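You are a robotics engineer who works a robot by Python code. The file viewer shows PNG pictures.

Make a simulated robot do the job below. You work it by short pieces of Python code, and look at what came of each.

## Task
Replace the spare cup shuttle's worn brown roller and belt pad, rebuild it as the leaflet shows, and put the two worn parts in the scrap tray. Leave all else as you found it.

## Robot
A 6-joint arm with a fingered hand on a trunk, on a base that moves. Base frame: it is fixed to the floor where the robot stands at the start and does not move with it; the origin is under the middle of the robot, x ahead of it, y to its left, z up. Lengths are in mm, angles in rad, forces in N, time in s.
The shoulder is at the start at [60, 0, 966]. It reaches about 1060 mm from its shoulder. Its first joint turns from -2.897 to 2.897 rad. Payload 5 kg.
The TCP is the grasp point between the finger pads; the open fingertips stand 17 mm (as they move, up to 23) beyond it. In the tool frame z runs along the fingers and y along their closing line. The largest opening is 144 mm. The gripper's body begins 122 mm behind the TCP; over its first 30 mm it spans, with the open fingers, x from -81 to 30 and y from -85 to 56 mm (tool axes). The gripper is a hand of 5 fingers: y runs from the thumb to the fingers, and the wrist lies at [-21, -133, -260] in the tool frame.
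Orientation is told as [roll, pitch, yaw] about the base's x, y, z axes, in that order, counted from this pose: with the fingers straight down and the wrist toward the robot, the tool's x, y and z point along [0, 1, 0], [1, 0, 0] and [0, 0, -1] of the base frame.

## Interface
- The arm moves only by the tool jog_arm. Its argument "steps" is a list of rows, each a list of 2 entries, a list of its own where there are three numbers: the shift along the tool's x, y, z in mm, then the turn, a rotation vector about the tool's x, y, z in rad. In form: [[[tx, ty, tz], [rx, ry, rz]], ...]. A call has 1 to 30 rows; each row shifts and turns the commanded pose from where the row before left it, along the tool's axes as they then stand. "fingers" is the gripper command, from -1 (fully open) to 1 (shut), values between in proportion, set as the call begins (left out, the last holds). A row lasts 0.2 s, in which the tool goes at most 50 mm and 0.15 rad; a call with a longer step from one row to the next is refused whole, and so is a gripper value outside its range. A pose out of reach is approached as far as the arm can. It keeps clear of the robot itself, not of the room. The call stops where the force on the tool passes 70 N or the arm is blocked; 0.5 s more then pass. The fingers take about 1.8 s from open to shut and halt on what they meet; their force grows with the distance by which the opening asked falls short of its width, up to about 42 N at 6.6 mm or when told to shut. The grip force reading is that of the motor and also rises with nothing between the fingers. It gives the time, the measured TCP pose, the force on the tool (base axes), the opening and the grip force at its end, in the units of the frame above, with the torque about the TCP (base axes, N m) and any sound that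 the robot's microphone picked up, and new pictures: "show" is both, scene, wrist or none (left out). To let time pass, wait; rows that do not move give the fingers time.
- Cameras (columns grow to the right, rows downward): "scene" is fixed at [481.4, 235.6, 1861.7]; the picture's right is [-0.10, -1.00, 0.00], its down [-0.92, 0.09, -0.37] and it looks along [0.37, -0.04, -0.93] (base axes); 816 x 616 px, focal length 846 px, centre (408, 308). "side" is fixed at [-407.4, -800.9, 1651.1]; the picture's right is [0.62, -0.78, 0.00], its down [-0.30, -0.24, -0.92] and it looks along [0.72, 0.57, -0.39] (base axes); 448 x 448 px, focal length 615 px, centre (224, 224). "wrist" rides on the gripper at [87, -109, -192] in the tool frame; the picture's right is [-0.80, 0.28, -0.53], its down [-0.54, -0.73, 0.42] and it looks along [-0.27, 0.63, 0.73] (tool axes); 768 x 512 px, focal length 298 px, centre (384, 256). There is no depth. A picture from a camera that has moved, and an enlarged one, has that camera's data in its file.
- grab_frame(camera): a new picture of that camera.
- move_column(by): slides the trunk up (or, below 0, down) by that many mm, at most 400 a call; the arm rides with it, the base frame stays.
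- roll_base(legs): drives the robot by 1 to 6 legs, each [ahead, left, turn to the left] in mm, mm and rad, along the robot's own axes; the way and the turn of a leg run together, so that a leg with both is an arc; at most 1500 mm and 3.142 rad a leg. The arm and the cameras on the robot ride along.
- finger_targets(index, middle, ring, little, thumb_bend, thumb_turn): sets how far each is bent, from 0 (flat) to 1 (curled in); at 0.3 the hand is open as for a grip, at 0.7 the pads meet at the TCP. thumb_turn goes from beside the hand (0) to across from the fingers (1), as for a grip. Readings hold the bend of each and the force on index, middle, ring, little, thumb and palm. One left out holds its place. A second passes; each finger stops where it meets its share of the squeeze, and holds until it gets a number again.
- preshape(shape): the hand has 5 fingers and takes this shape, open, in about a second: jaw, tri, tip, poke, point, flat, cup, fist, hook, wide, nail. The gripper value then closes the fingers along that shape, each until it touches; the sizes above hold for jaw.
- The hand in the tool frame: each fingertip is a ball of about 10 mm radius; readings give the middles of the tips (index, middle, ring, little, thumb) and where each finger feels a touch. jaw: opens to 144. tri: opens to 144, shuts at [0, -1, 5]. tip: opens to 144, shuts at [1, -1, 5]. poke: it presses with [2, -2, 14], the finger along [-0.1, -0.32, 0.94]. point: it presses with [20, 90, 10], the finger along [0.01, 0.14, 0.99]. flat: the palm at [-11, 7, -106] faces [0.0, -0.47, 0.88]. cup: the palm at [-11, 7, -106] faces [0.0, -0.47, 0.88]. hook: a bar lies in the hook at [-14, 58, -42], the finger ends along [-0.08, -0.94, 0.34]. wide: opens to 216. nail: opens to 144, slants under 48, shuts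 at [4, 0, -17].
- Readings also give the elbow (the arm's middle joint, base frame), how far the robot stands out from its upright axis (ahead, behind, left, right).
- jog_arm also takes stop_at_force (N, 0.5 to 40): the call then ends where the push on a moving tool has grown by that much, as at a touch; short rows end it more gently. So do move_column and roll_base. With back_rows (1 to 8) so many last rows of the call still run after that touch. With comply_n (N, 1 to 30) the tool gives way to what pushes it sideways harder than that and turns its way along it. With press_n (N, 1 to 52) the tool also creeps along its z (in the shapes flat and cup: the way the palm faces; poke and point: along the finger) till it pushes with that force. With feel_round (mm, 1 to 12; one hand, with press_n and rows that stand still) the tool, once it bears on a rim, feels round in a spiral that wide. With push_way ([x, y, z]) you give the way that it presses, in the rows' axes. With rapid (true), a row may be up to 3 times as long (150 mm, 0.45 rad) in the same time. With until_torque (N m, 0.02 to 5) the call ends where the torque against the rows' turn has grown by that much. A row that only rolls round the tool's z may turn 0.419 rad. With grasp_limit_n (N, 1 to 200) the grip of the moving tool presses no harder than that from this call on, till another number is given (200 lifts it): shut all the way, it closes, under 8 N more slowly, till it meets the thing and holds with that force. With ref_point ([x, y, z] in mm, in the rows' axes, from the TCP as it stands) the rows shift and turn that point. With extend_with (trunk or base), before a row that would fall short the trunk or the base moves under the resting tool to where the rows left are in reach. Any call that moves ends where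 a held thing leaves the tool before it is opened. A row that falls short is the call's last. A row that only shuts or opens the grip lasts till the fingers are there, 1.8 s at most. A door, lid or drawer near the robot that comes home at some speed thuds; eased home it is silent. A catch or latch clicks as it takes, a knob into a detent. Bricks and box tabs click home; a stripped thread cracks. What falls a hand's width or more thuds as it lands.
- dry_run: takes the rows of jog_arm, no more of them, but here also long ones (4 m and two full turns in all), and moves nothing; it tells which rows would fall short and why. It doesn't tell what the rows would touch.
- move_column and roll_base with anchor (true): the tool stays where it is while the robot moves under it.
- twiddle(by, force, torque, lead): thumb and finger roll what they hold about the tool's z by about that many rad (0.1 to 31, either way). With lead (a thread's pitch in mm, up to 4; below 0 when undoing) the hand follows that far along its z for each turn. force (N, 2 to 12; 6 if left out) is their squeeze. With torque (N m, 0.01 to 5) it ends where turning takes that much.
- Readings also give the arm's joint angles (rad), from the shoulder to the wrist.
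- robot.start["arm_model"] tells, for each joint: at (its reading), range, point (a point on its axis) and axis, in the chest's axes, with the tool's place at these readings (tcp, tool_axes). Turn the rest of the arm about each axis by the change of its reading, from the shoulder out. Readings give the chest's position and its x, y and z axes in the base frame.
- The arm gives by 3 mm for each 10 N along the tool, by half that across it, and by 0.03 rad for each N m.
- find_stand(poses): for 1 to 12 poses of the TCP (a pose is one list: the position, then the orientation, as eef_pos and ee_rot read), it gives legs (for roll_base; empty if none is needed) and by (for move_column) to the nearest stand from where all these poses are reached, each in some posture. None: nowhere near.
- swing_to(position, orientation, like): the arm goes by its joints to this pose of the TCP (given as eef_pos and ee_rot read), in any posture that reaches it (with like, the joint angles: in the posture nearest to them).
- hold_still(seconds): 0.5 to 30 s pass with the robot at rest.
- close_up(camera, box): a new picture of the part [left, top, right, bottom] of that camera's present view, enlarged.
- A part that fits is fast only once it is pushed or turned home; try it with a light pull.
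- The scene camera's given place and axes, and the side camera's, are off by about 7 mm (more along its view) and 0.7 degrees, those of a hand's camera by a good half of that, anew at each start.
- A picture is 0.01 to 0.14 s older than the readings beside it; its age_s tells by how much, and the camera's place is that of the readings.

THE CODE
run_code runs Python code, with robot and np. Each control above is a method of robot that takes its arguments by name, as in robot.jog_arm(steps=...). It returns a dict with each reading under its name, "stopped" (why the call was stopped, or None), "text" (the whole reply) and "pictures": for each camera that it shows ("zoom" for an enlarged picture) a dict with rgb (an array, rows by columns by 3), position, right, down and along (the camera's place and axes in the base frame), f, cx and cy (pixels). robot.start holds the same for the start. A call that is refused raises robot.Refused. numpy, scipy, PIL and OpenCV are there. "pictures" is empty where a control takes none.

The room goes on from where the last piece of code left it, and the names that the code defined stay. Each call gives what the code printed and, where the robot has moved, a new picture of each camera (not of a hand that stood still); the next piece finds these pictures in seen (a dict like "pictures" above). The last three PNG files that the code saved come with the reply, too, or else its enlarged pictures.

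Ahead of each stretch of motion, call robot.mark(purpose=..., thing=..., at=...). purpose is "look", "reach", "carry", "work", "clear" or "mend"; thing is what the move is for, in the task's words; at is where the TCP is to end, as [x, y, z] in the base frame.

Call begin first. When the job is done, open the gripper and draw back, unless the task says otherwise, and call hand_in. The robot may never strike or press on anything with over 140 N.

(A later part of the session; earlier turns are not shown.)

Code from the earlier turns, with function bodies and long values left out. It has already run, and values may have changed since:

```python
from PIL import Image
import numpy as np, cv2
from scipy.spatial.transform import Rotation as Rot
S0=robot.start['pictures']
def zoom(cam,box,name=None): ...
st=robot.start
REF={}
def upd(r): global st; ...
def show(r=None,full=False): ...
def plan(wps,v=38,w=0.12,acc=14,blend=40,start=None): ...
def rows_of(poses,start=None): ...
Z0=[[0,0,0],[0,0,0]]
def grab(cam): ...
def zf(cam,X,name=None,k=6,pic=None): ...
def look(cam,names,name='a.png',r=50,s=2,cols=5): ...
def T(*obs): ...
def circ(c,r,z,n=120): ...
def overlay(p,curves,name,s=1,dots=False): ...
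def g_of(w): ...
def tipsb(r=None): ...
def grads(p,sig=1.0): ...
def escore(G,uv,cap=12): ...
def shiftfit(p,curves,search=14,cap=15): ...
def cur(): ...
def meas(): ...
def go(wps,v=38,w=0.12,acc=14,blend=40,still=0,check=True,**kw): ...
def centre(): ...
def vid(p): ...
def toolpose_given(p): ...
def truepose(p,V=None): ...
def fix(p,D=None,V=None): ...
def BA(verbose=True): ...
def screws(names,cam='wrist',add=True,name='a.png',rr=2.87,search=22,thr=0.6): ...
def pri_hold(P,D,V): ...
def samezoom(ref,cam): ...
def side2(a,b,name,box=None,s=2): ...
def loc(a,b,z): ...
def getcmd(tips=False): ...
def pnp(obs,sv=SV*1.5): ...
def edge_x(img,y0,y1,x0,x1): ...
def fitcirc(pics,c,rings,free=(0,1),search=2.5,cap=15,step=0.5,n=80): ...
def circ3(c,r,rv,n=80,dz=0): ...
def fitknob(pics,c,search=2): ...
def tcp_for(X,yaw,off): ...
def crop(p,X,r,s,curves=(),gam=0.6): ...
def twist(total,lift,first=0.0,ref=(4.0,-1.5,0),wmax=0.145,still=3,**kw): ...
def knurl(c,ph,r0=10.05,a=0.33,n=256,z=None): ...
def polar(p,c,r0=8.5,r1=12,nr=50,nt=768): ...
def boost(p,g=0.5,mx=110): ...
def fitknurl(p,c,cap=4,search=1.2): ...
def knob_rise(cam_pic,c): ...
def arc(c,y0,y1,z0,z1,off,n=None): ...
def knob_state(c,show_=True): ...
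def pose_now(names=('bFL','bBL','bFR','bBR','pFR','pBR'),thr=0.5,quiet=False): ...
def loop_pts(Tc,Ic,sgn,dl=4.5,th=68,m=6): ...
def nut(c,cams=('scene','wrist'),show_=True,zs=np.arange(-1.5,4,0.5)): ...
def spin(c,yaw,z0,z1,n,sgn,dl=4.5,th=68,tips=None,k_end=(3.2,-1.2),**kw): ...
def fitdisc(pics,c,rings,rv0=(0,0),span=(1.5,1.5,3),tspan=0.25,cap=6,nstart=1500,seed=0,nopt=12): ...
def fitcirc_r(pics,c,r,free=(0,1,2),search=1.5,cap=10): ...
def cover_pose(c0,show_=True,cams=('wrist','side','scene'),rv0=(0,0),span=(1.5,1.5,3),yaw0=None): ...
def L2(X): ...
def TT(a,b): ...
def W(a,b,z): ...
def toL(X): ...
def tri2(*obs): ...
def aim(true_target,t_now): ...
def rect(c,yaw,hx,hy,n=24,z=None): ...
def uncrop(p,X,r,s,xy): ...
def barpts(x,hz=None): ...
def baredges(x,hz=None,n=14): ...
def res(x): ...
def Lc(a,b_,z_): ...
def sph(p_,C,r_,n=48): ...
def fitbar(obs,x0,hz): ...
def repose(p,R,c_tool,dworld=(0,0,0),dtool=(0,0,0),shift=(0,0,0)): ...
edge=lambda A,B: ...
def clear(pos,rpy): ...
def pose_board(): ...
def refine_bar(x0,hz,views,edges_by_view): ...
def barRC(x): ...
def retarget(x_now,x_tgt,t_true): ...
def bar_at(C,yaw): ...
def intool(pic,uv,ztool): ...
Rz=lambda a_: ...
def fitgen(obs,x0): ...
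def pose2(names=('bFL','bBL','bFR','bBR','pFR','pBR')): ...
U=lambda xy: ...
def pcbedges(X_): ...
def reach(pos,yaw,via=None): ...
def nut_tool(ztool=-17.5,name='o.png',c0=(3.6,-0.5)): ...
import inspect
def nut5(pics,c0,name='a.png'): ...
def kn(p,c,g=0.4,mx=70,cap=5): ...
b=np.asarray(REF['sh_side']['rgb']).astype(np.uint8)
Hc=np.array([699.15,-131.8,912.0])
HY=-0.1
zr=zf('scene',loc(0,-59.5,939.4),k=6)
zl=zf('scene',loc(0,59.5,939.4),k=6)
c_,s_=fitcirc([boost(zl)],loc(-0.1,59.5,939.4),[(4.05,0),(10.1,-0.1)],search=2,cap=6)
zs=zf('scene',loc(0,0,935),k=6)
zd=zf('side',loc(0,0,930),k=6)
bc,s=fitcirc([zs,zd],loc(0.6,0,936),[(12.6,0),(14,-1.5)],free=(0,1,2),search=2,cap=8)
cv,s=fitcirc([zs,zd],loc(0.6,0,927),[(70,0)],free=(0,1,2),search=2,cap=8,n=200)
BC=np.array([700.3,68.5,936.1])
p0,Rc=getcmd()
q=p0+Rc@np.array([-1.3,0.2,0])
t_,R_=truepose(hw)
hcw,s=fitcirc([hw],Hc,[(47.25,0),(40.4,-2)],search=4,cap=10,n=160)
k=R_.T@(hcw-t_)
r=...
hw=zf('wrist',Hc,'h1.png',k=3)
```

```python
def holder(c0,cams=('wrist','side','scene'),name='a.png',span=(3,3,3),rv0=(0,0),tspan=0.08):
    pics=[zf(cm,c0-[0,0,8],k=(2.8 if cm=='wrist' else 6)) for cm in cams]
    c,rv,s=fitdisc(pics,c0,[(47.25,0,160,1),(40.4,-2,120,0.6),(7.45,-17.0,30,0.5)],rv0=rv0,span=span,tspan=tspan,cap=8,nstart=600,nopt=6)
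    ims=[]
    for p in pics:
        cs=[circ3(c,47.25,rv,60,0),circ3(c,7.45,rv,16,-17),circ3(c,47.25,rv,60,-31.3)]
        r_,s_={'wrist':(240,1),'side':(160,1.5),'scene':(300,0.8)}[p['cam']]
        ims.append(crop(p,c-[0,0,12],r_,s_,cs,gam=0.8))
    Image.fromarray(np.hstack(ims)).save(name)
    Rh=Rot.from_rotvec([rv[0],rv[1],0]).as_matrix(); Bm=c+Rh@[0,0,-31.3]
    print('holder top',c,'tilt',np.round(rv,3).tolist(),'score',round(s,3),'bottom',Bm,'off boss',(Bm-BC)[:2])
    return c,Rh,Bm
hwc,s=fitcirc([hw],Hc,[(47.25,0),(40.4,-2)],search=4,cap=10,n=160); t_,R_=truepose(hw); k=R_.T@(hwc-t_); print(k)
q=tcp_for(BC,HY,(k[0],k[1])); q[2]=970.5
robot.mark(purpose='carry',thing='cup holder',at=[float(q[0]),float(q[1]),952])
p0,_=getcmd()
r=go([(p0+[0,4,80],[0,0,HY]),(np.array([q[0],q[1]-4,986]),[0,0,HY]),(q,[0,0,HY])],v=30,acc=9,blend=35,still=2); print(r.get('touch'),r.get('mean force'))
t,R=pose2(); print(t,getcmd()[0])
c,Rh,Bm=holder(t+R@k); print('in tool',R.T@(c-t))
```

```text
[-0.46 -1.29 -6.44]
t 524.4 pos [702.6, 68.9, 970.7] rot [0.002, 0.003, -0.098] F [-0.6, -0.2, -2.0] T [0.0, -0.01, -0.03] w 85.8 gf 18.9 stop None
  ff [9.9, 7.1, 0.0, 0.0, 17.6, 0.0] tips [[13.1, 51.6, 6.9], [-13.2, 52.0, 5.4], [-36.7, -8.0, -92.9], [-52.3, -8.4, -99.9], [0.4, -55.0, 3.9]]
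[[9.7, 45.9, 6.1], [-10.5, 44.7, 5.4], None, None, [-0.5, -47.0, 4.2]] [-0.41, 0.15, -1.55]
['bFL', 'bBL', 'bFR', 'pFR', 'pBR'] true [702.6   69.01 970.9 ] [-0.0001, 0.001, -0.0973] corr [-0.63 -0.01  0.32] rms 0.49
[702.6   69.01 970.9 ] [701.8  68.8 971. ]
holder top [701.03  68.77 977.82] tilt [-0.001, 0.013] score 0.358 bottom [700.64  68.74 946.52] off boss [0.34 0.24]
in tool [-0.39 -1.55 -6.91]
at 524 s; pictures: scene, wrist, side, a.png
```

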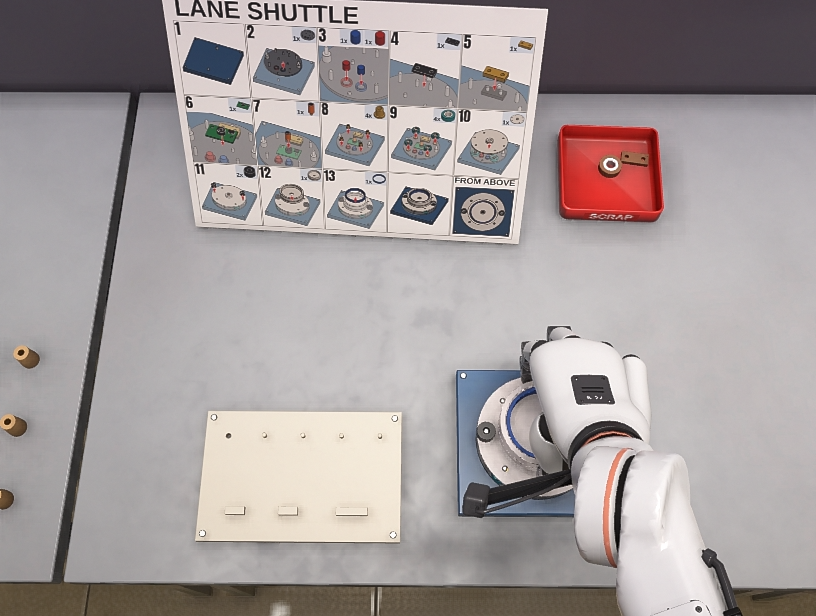

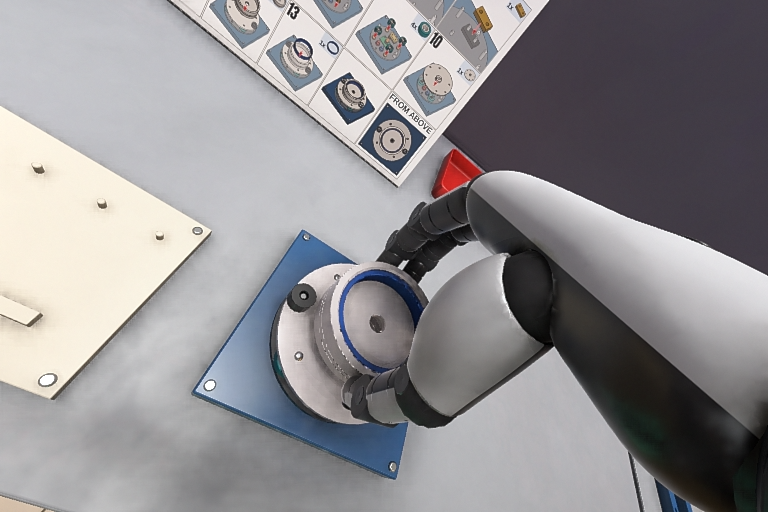

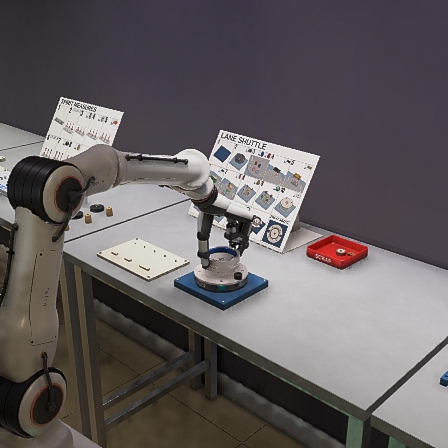

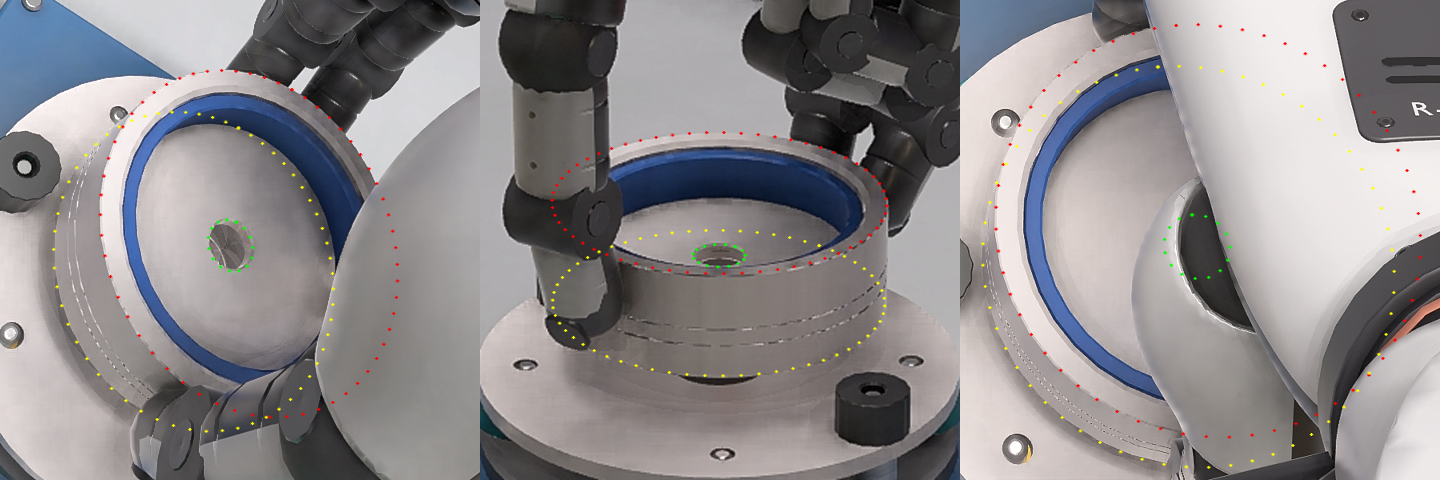

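```python
p0,Rc=getcmd(); kb=R.T@(Bm-t); KH=R.T@(c-t)
poses=[]; z=0
for i,a in enumerate((2.5,3,3,2.5,2,2,2,1.5,1.2)):
    z+=a; f=min(1,(i+1)/2)
    poses.append(repose(p0,Rc,kb,dworld=(0,-0.009*f,0),shift=np.array([-0.1,-0.15,0])*f+[0,0,-z]))
rows=rows_of(poses,start=(p0,Rc))
r=upd(robot.jog_arm(steps=rows+[Z0]*2,stop_at_force=6)); show(r); print(r.get('touch'),r.get('mean force'),r.get('sound'))
t,R=pose2(); print(t,getcmd()[0])
c,Rh,Bm=holder(t+R@KH,span=(1.5,1.5,2.5),tspan=0.05); print('in tool',R.T@(c-t))
```

```text
t 526.7 pos [702.7, 68.1, 957.7] rot [0.001, -0.007, -0.097] F [0.9, 0.3, 0.4] T [-0.01, 0.0, 0.07] w 85.6 gf 18.6 stop stopped in row 9: the force on the tool changed by as much as was asked; the commanded pose now lies on the row's line, as far along as the tool got
  ff [11.3, 7.5, 0.1, 0.1, 17.6, 0.0] tips [[12.7, 51.6, 6.3], [-13.2, 52.0, 5.4], [-36.7, -8.0, -92.9], [-52.3, -8.4, -99.9], [1.1, -56.4, 3.4]]
[[10.2, 46.1, 6.3], [-10.5, 45.2, 4.6], None, None, [-0.5, -47.0, 3.8]] None None
['bFL', 'bBL', 'bFR', 'pFR', 'pBR'] true [701.63  68.88 957.33] [0.002, -0.0078, -0.0957] corr [0.45 0.46 0.09] rms 0.51
[701.63  68.88 957.33] [701.45  68.7  957.  ]
holder top [699.75  68.7  964.72] tilt [-0.004, 0.005] score 0.367 bottom [699.59  68.58 933.42] off boss [-0.71  0.08]
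in tool [-0.35 -1.79 -7.4 ]
at 527 s; pictures: scene, wrist, side, a.png
```

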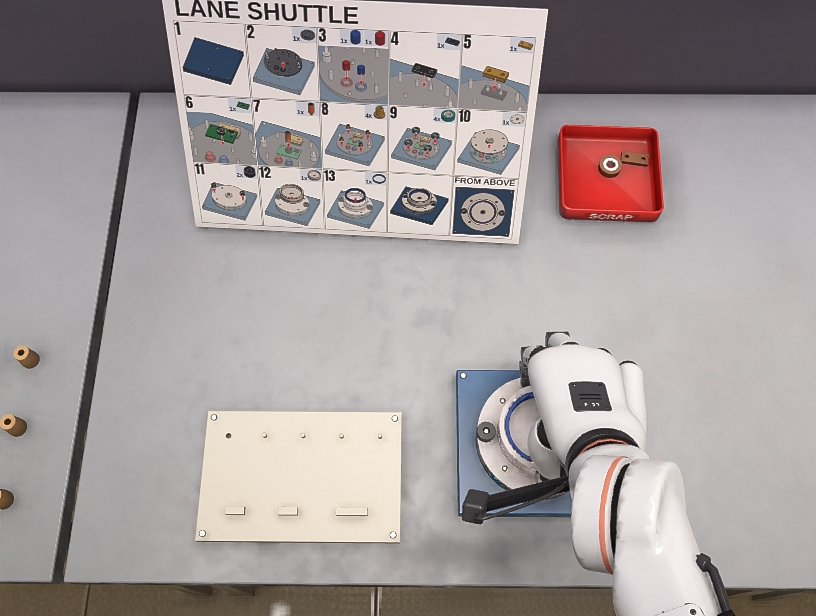

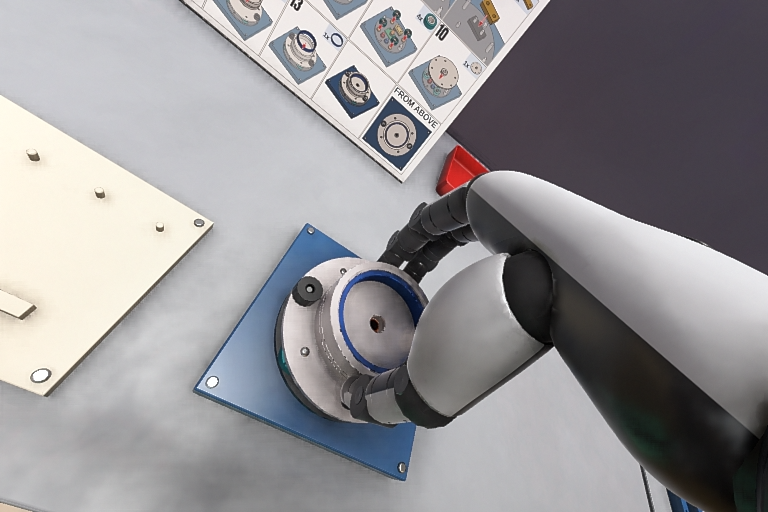

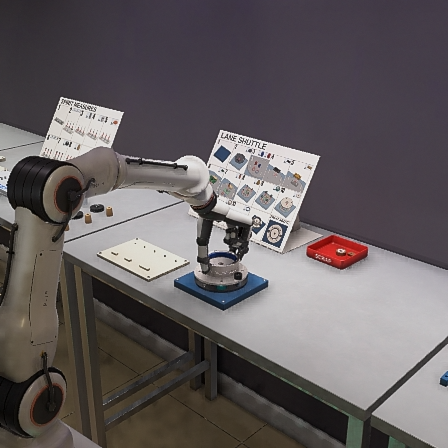

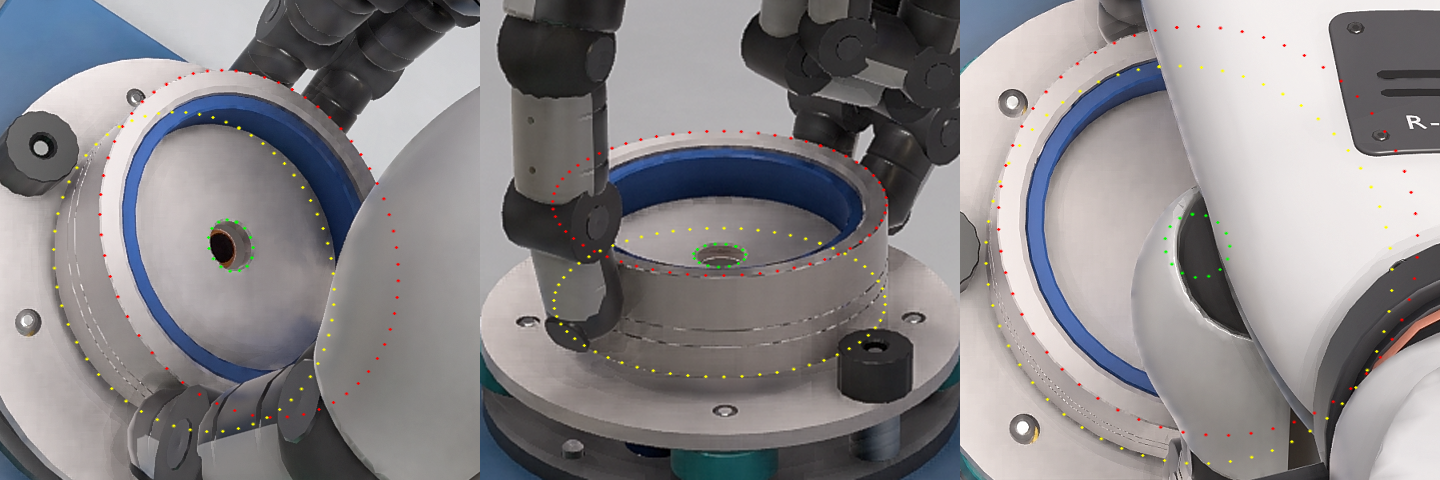

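```python
robot.mark(purpose='work',thing='cup holder',at=[702,68.5,950])
p0,Rc=getcmd()
r=upd(robot.jog_arm(steps=[[(Rc.T@np.array([0.4,0,0])).tolist(),[0,0,0]]]+[Z0]*9,fingers=1,grasp_limit_n=28,press_n=20)); show(r,full=False); print(r.get('touch'),r.get('mean force'),r.get('sound')); print([l for l in r['text'].split('\n') if 'press' in l or 'sound' in l or 'click' in l])
t,R=pose2(); print(t,getcmd()[0])
c,Rh,Bm=holder(np.array([700.3,68.5,min(964,max(959,t[2]+8.5))]),span=(1.5,1.5,3.5),tspan=0.05); print('in tool',R.T@(c-t))
```

```text
t 528.8 pos [702.2, 68.3, 950.5] rot [0.007, -0.009, -0.099] F [-2.1, -1.0, 18.2] T [0.03, 0.28, -0.08] w 83.4 gf 28.3 stop None
  ff [13.1, 12.2, 0.0, 0.0, 28.2, 0.0] tips [[11.9, 52.2, 5.9], [-13.2, 52.0, 5.4], [-36.7, -8.0, -92.9], [-52.3, -8.4, -99.9], [-0.6, -54.8, 4.3]]
[[10.5, 44.8, 6.2], [-10.0, 45.1, 4.4], None, None, [-0.2, -47.8, 4.0]] [-1.15, -1.03, 14.36] None
[]
['bFL', 'bBL', 'bFR', 'pFR', 'pBR'] true [701.85  69.05 950.24] [0.0034, -0.0087, -0.0997] corr [-1.03 -0.17 -0.31] rms 0.82
[701.85  69.05 950.24] [701.7   68.45 938.4 ]
holder top [699.97  68.63 958.64] tilt [-0.006, 0.004] score 0.376 bottom [699.83  68.45 927.34] off boss [-0.47 -0.05]
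in tool [-0.58 -1.75 -8.41]
at 529 s; pictures: scene, wrist, side, a.png
```

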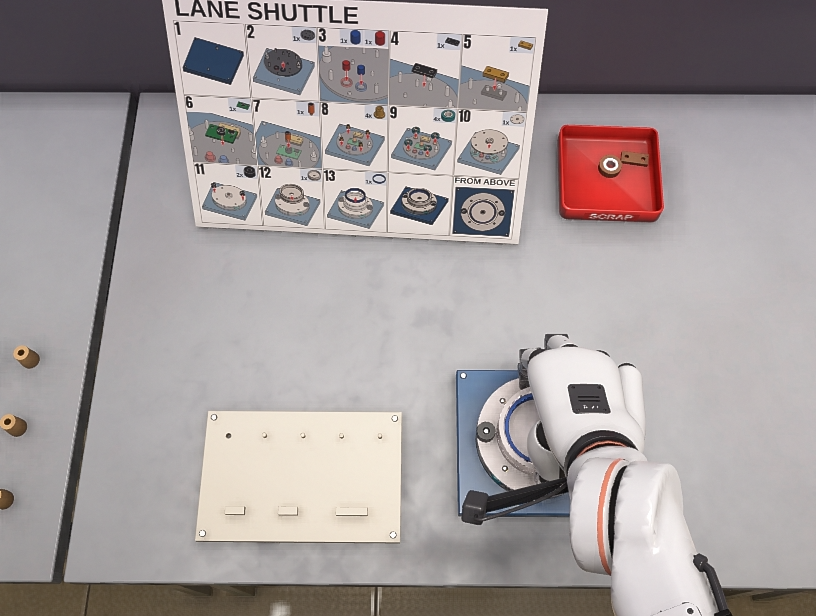

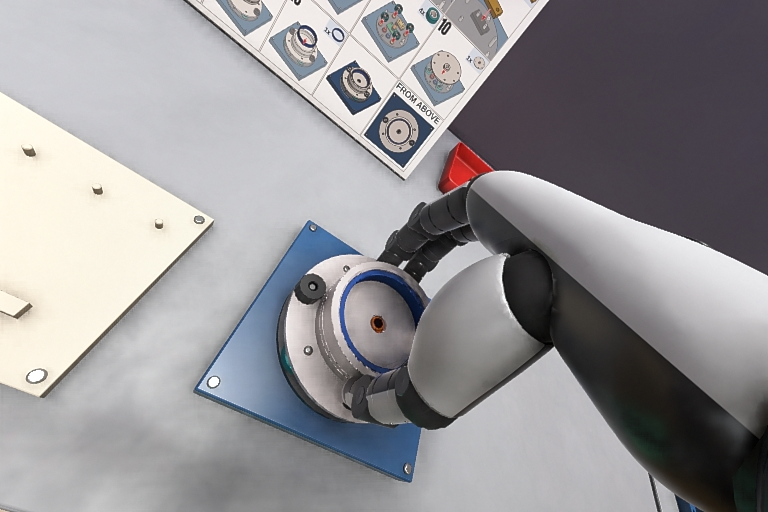

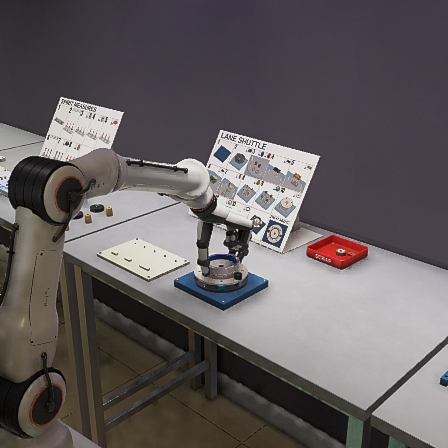

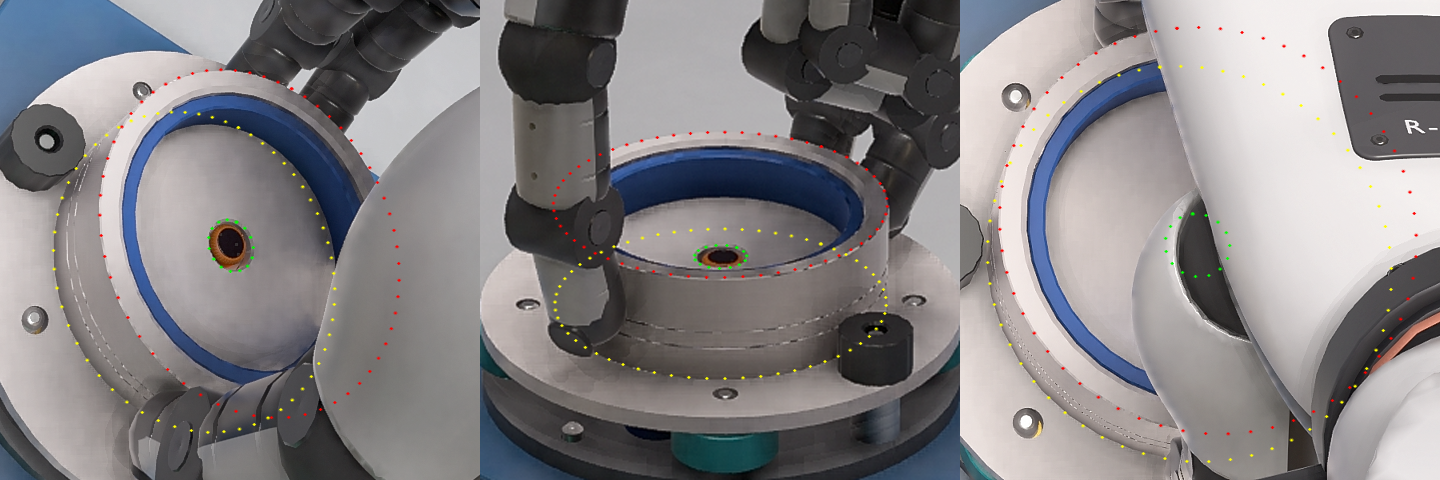

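```python
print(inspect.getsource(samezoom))
P1=REF['sh_side']; P1['cam']='side'
try:
    N1=samezoom(P1)
except Exception as e:
    print(e)
N1['cam']='side'
for P in (P1,N1):
    print(fitcirc([P],np.array([700.2,68.6,958.4]),[(47.25,0),(40.4,-2),(7.45,-17)],free=(2,1),search=1.5,step=0.3,cap=8,n=200), fitcirc([P],np.array([700.2,68.6,927.]),[(68.8,0)],free=(2,1),search=1.5,step=0.3,cap=8,n=200))
a=np.asarray(P1['rgb']).astype(np.uint8); b=np.asarray(N1['rgb']).astype(np.uint8)
f=lambda x: cv2.resize(x[100:400,40:400],None,fx=2.2,fy=2.2,interpolation=cv2.INTER_CUBIC)
Image.fromarray(np.hstack([f(a),f(b)])).save('a.png')
print(st['text'][:700])
```

```text
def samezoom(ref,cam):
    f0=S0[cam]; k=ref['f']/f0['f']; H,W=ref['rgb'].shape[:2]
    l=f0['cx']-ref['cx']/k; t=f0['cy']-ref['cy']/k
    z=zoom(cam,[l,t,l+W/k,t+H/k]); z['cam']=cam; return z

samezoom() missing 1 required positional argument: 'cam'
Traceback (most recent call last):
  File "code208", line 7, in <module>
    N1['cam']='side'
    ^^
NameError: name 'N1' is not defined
at 529 s; pictures: none, as the robot has not moved
```

```python
N1=samezoom(P1,'side')
for P in (P1,N1):
    print(fitcirc([P],np.array([700.2,68.6,958.4]),[(47.25,0),(40.4,-2),(7.45,-17)],free=(2,1),search=1.5,step=0.3,cap=8,n=200), fitcirc([P],np.array([700.2,68.6,927.]),[(68.8,0)],free=(2,1),search=1.5,step=0.3,cap=8,n=200))
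a=np.asarray(P1['rgb']).astype(np.uint8); b=np.asarray(N1['rgb']).astype(np.uint8)
f=lambda x: cv2.resize(x[100:400,40:400],None,fx=2.2,fy=2.2,interpolation=cv2.INTER_CUBIC)
Image.fromarray(np.hstack([f(a),f(b)])).save('a.png')
print(st['text'][:900])
```

```text
(array([700.2 ,  68.54, 958.87]), np.float64(0.9187559786824848)) (array([700.2 ,  68.51, 926.88]), np.float64(0.8081891465437185))
(array([700.2 ,  68.83, 958.63]), np.float64(0.691151079833762)) (array([700.2 ,  68.51, 926.8 ]), np.float64(0.6815335755696321))
time_s: 528.8
eef_pos: [702.2, 68.3, 950.5]
ee_rot: [0.007, -0.009, -0.099]
force: [-2.1, -1.0, 18.2]
mean force: [-1.15, -1.03, 14.36]
ft_torque: [0.03, 0.28, -0.08]
gripper_width: 83.4
grip_force: 28.3
shape: tri
bend: [0.47, 0.47, 1.0, 1.0, 0.48, 1.0]
finger forces: [13.1, 12.2, 0.0, 0.0, 28.2, 0.0]
fingertips: [[11.9, 52.2, 5.9], [-13.2, 52.0, 5.4], [-36.7, -8.0, -92.9], [-52.3, -8.4, -99.9], [-0.6, -54.8, 4.3]]
touch: [[10.5, 44.8, 6.2], [-10.0, 45.1, 4.4], -, -, [-0.2, -47.8, 4.0]]
joint angles: [-0.117, 0.199, 0.0, 1.712, -0.405, 0.695, 0.183]
elbow: [165.2, 12.9, 1310.7]
joints allow a turn about the tool's z of: [1.92, -2.094]
trunk travel left (down, up): [-379.0, 211.0]
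robot x, y, heading: [-0.5, 1.4, 0.001]
stands out: [798.0, 319.0, 319.0, 319.0]
chest position: [0.1, 0.9, 968.9]
chest axes: [[1.0, 0.0, 0.0001], [0.0, 1.0, -0.0004], [-0.0001, 0.0004, 1.0]]
heard: snap
at 529 s; pictures: a.png
```

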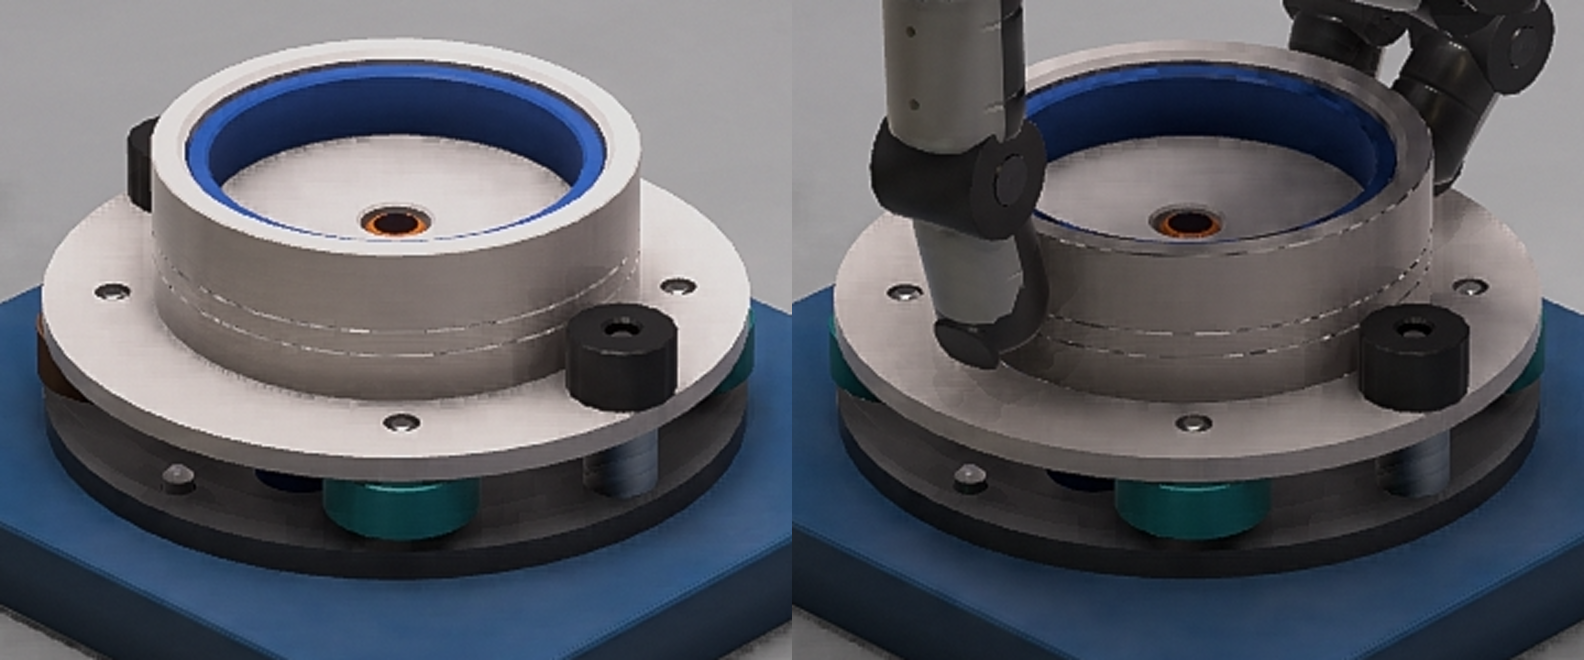

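```python
print(getcmd()[0])
r=upd(robot.jog_arm(steps=[[[0,0,-2],[0,0,0]],[[0,0,-2],[0,0,0]],[[0,0,-1.5],[0,0,0]],Z0,Z0])); show(r); print(r.get('mean force'),getcmd()[0],r.get('heard'))
```

```text
[701.7   68.45 938.4 ]
t 529.9 pos [702.1, 68.4, 950.9] rot [0.005, -0.009, -0.099] F [-1.1, -1.8, 10.4] T [0.02, 0.15, -0.1] w 83.2 gf 27.8 stop None
  ff [13.3, 12.4, 0.1, 0.0, 27.3, 0.1] tips [[11.9, 52.2, 5.9], [-13.2, 52.0, 5.4], [-36.7, -8.0, -92.9], [-52.3, -8.4, -99.9], [-0.6, -54.8, 4.3]]
[-0.87, -2.08, 10.1] [701.65  68.45 943.8 ] None
at 530 s; pictures: scene, wrist, side
```

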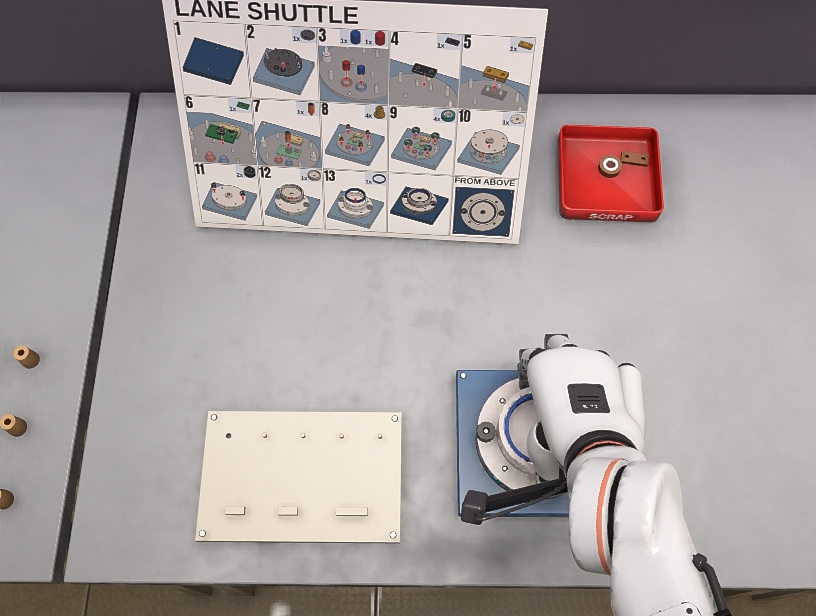

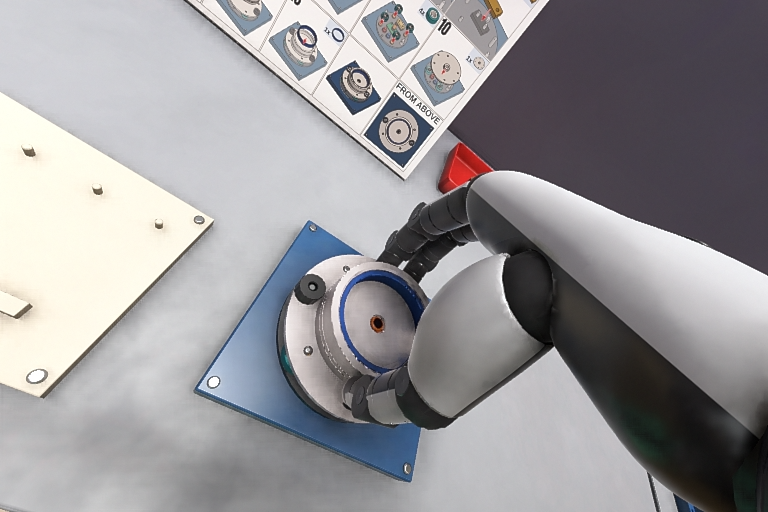

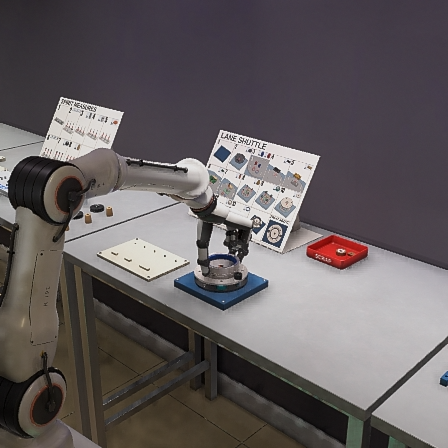

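```python
r=upd(robot.jog_arm(steps=[[[0,0,-a],[0,0,0]] for a in (2.5,2.5,2,1.4)]+[Z0,Z0,Z0])); show(r); print(r.get('mean force'),getcmd()[0],r.get('heard'))
N1=samezoom(P1,'side')
print(fitcirc([N1],np.array([700.2,68.6,958.4]),[(47.25,0),(40.4,-2),(7.45,-17)],free=(2,1),search=2,step=0.3,cap=8,n=200), fitcirc([N1],np.array([700.2,68.6,927.]),[(68.8,0)],free=(2,1),search=2,step=0.3,cap=8,n=200))
```

```text
t 531.4 pos [702.5, 68.7, 951.0] rot [0.002, -0.007, -0.099] F [-0.2, 0.4, -4.0] T [0.02, 0.02, -0.05] w 83.3 gf 27.7 stop None
  ff [13.3, 11.5, 0.0, 0.0, 25.4, 0.0] tips [[11.9, 52.2, 5.9], [-12.9, 52.2, 6.2], [-36.7, -8.0, -92.9], [-52.3, -8.4, -99.9], [-0.6, -54.8, 4.3]]
[0.37, -0.05, -4.04] [701.65  68.45 952.35] None
(array([700.2 ,  68.63, 958.77]), np.float64(0.681741656257464)) (array([700.2 ,  68.79, 926.71]), np.float64(0.6831775521505662))
at 531 s; pictures: scene, wrist, side, 4859_zoom.png
```

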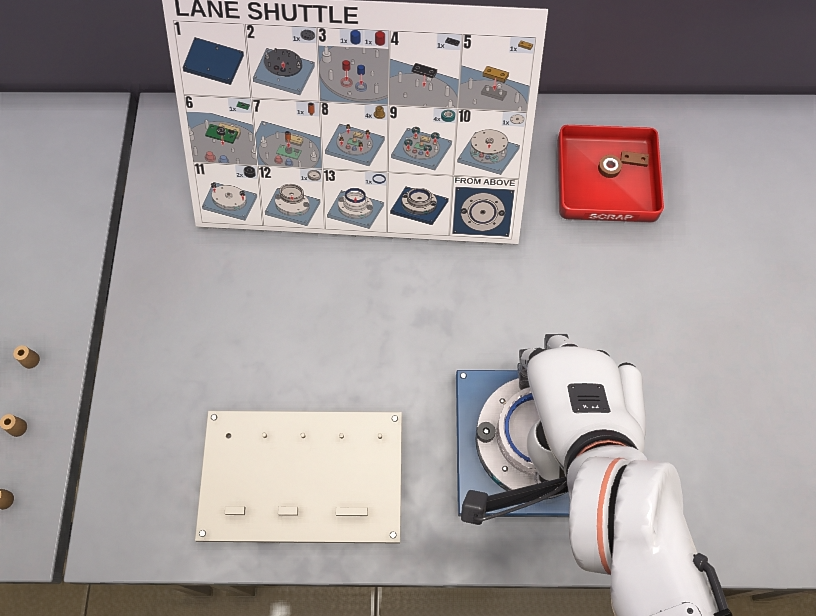

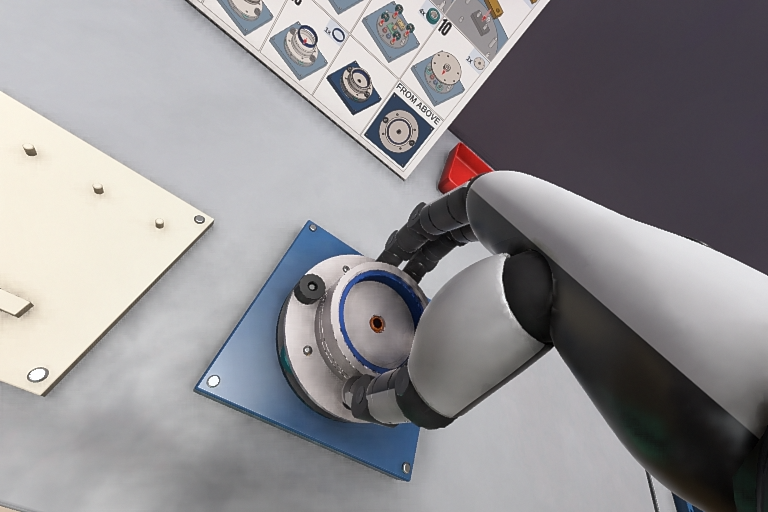

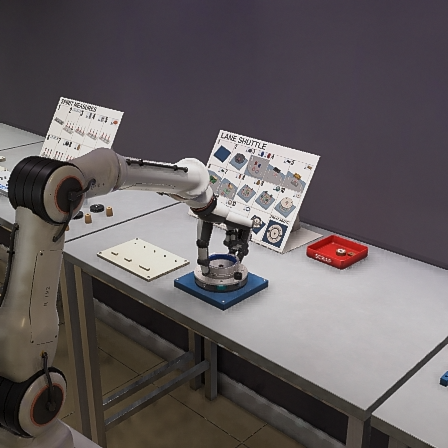

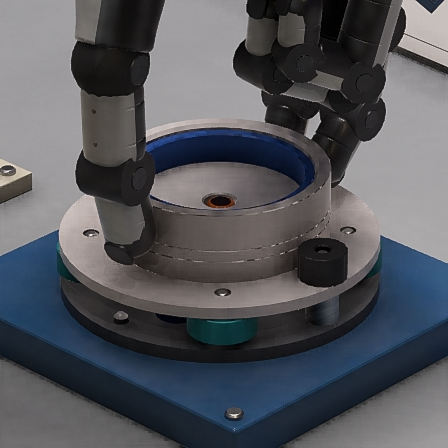

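```python
END=np.array([610,-130,1090.])
robot.mark(purpose='clear',thing='cup holder',at=END.tolist())
s0=getcmd()
rows=[Z0]*5+rows_of(plan([(s0[0]+[0,0,85],[0,0,HY]),(END,[0,0,0])],v=36,w=0.12,acc=11,blend=35,start=s0),start=s0)
print(len(rows),robot.dry_run(steps=rows)['text'][:40])
r=upd(robot.jog_arm(steps=rows,fingers=-1,grasp_limit_n=200)); show(r); print(r.get('heard'))
P0=REF['sh_scene']; P0['cam']='scene'
N0=samezoom(P0,'scene'); N1=samezoom(P1,'side')
u8=lambda p: np.asarray(p['rgb']).astype(np.uint8)
Image.fromarray(np.hstack([u8(P0),u8(N0)])).save('a.png')
f=lambda x: cv2.resize(x[100:400,40:400],None,fx=2.2,fy=2.2,interpolation=cv2.INTER_CUBIC)
Image.fromarray(np.hstack([f(u8(P1)),f(u8(N1))])).save('b.png')
g=grab('scene'); Image.fromarray(np.hstack([u8(S0['scene']),u8(g)])).save('c.png')
for P,Q in ((P0,P1),(N0,N1)):
    print('holder',fitcirc([P,Q],np.array([700.2,68.6,958.4]),[(47.25,0),(40.4,-2),(7.45,-17)],free=(0,1,2),search=2,cap=10,n=160))
    for b in (59.5,-59.5):
        c_,s_=fitcirc([boost(P)],loc(0.3,b,939.4),[(4.05,0),(10.1,-0.1)],search=2,cap=6); print(' nut',toL(c_),round(fitknurl(P,c_,search=0.4)[1],3),knob_rise(P,c_)[1])
```

```text
17 every row is in reach
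fingertips at the 
t 536.7 pos [608.8, -131.4, 1089.1] rot [-0.003, 0.0, -0.005] F [-0.6, -0.6, 1.2] T [0.0, 0.0, 0.02] w 136.8 gf 0.1 stop None
  ff [0.0, 0.0, 0.0, 0.0, 0.0, 0.0] tips [[12.5, 82.0, 4.7], [-11.8, 82.1, 6.4], [-35.0, -10.2, -78.3], [-51.9, -11.5, -87.4], [0.1, -83.3, 2.7]]
None
holder (array([700.06,  68.78, 958.78]), np.float64(0.787714782721543))
 nut [  0.36  59.6  939.4 ] 0.003 2.22
 nut [  0.47 -59.48 939.4 ] 0.014 2.19
holder (array([700.45,  68.91, 958.42]), np.float64(0.7896227464993805))
 nut [  0.67  59.86 939.4 ] 0.077 2.32
 nut [  0.7  -59.32 939.4 ] 0.144 2.24
at 538 s; pictures: scene, wrist, side, a.png, b.png, c.png
```

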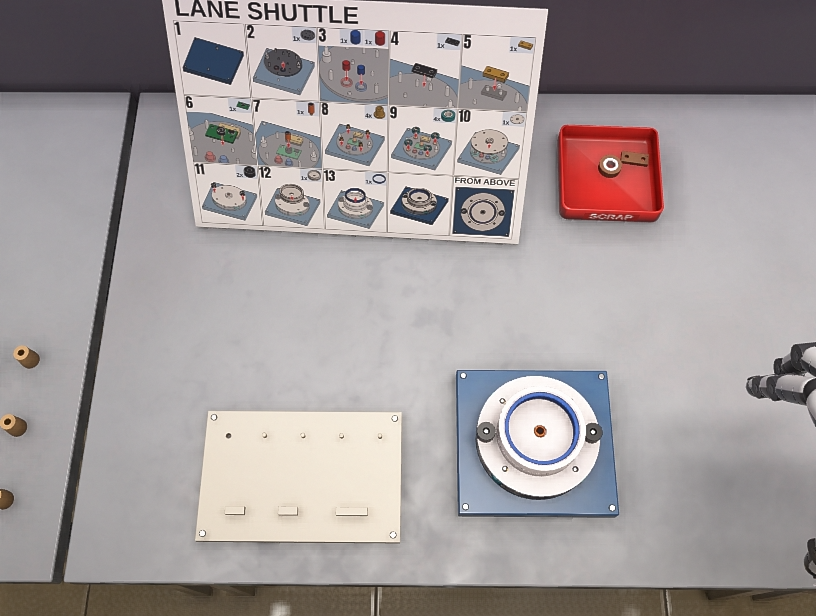

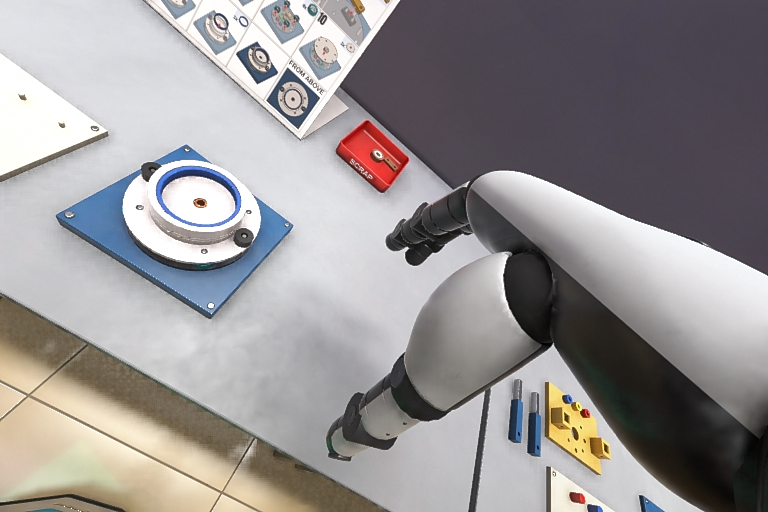

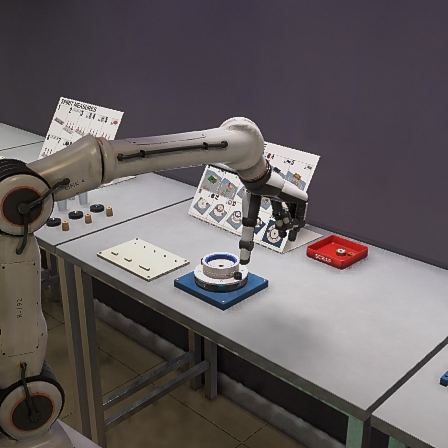

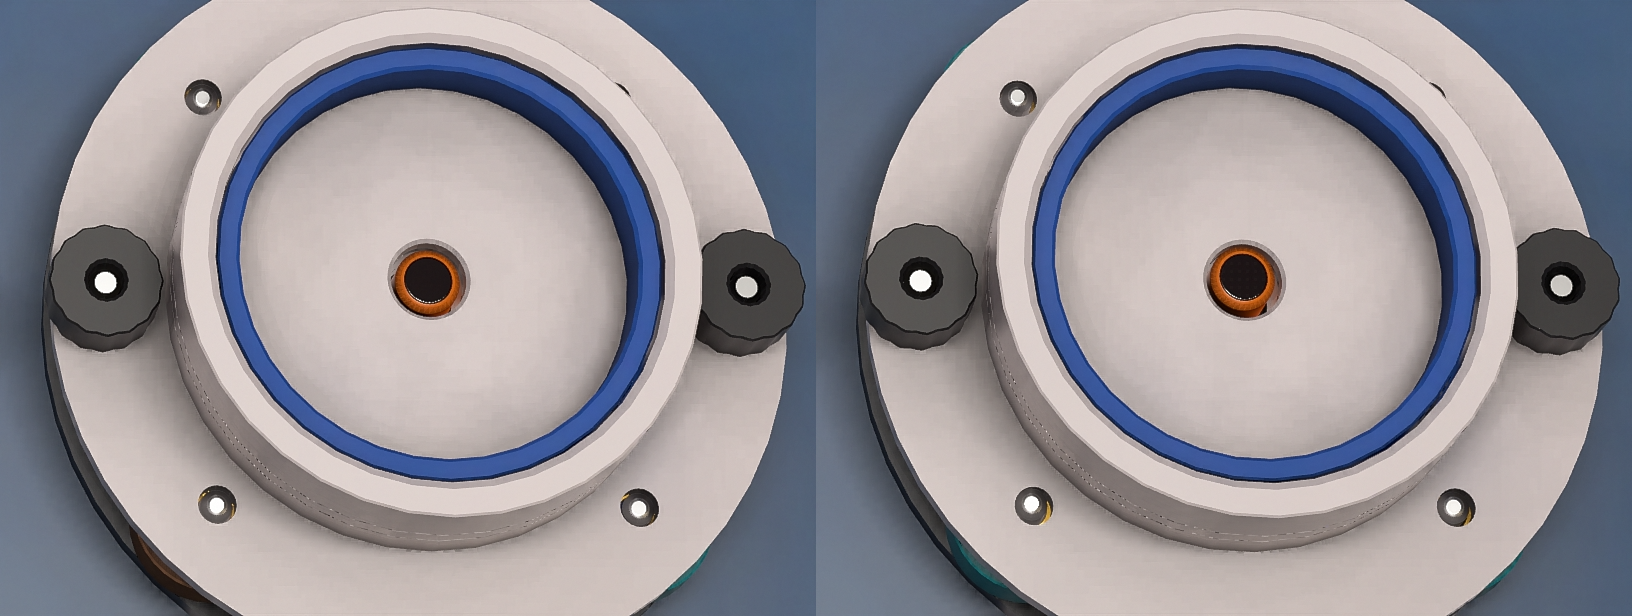

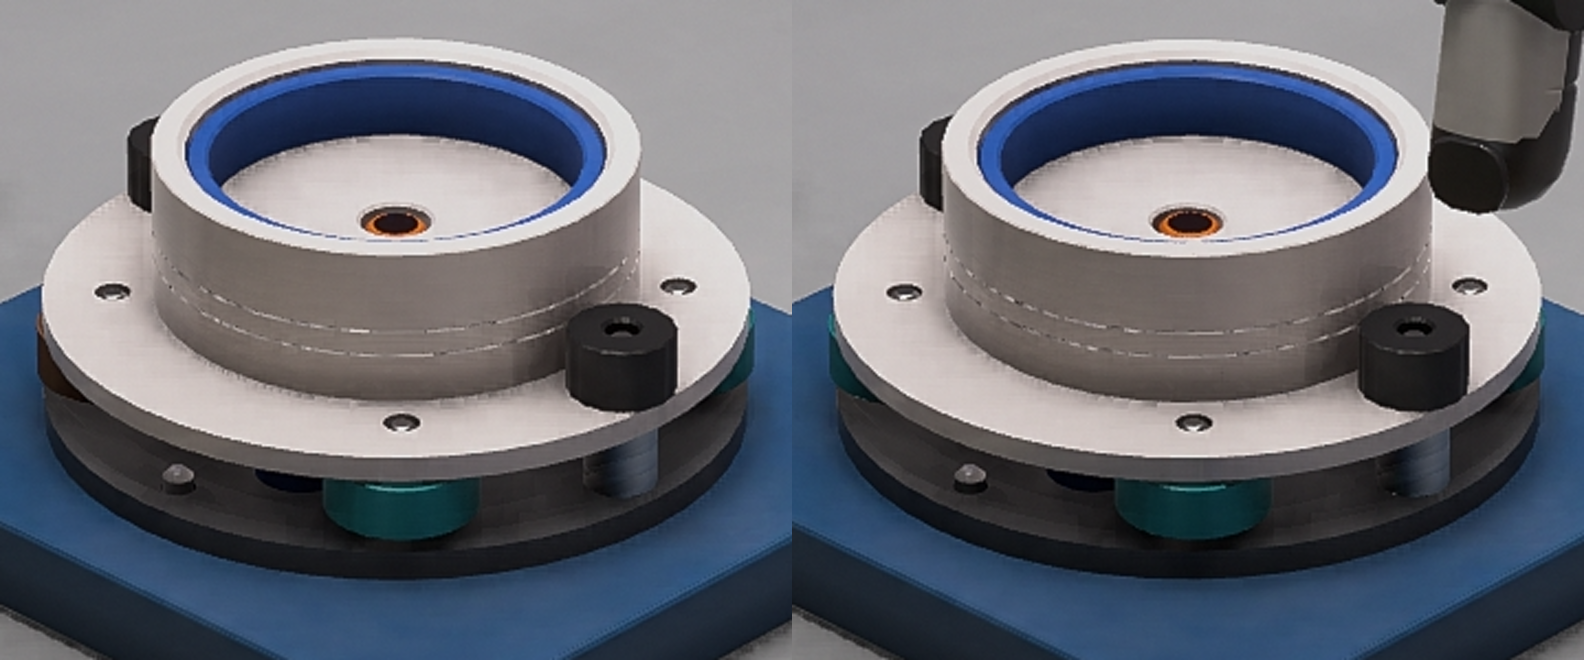

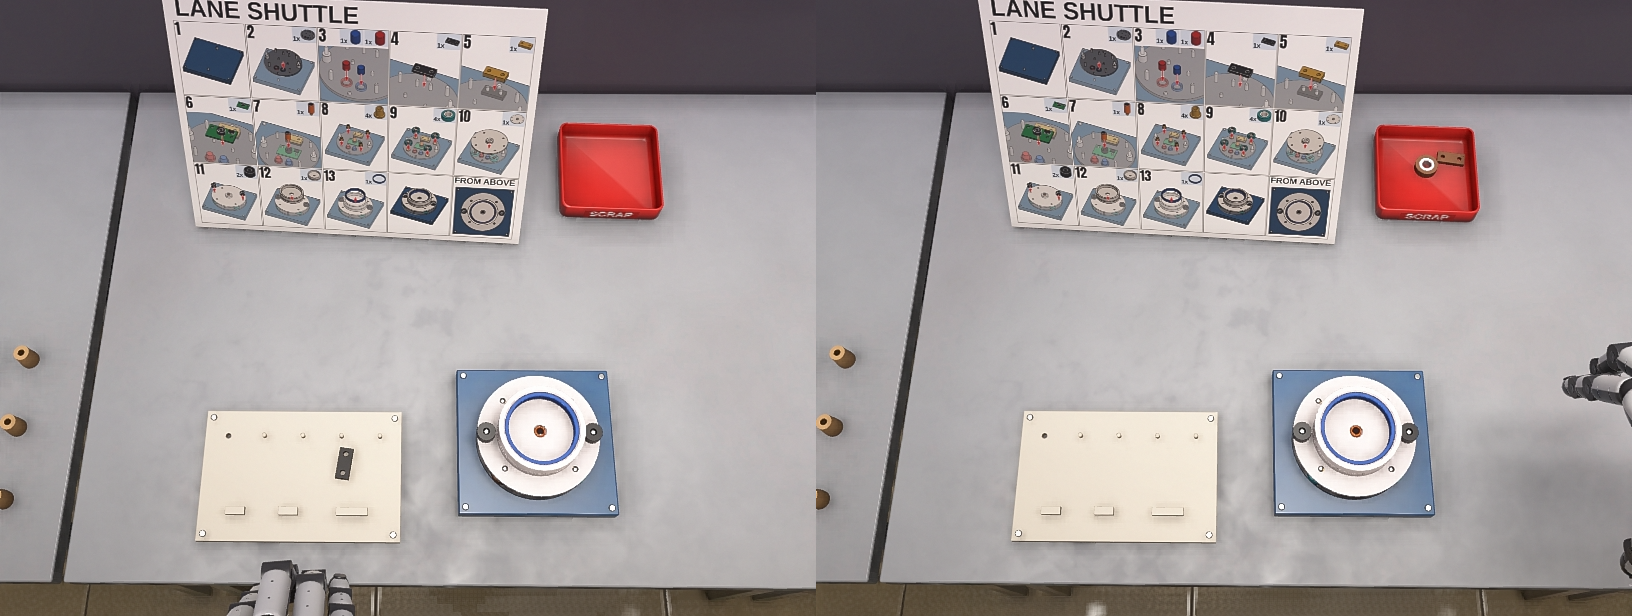

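```python
def nuts():
    for b in (59.5,-59.5):
        P=zf('scene',loc(0.6,b,939.4),k=6)
        c_,s_=fitcirc([boost(P)],loc(0.6,b,939.4),[(4.05,0),(10.1,-0.1)],search=1.5,cap=6); print(' nut',toL(c_),round(fitknurl(P,c_,search=0.4)[1],3),knob_rise(P,c_)[1])
nuts()
r=upd(robot.hold_still(seconds=5)); print(r['time_s'],r.get('heard'))
nuts()
zoom('scene',[540,115,690,228],'a.png')
zf('wrist',loc(0,0,930),'b.png',k=3)
```

```text
nut [  0.66  59.76 939.4 ] 0.076 2.47
 nut [  0.7  -59.28 939.4 ] 0.098 2.12
548.3 None
 nut [  0.66  59.76 939.4 ] 0.076 2.47
 nut [  0.7  -59.27 939.4 ] 0.099 2.11
at 552 s; pictures: scene, wrist, side, a.png, b.png
```

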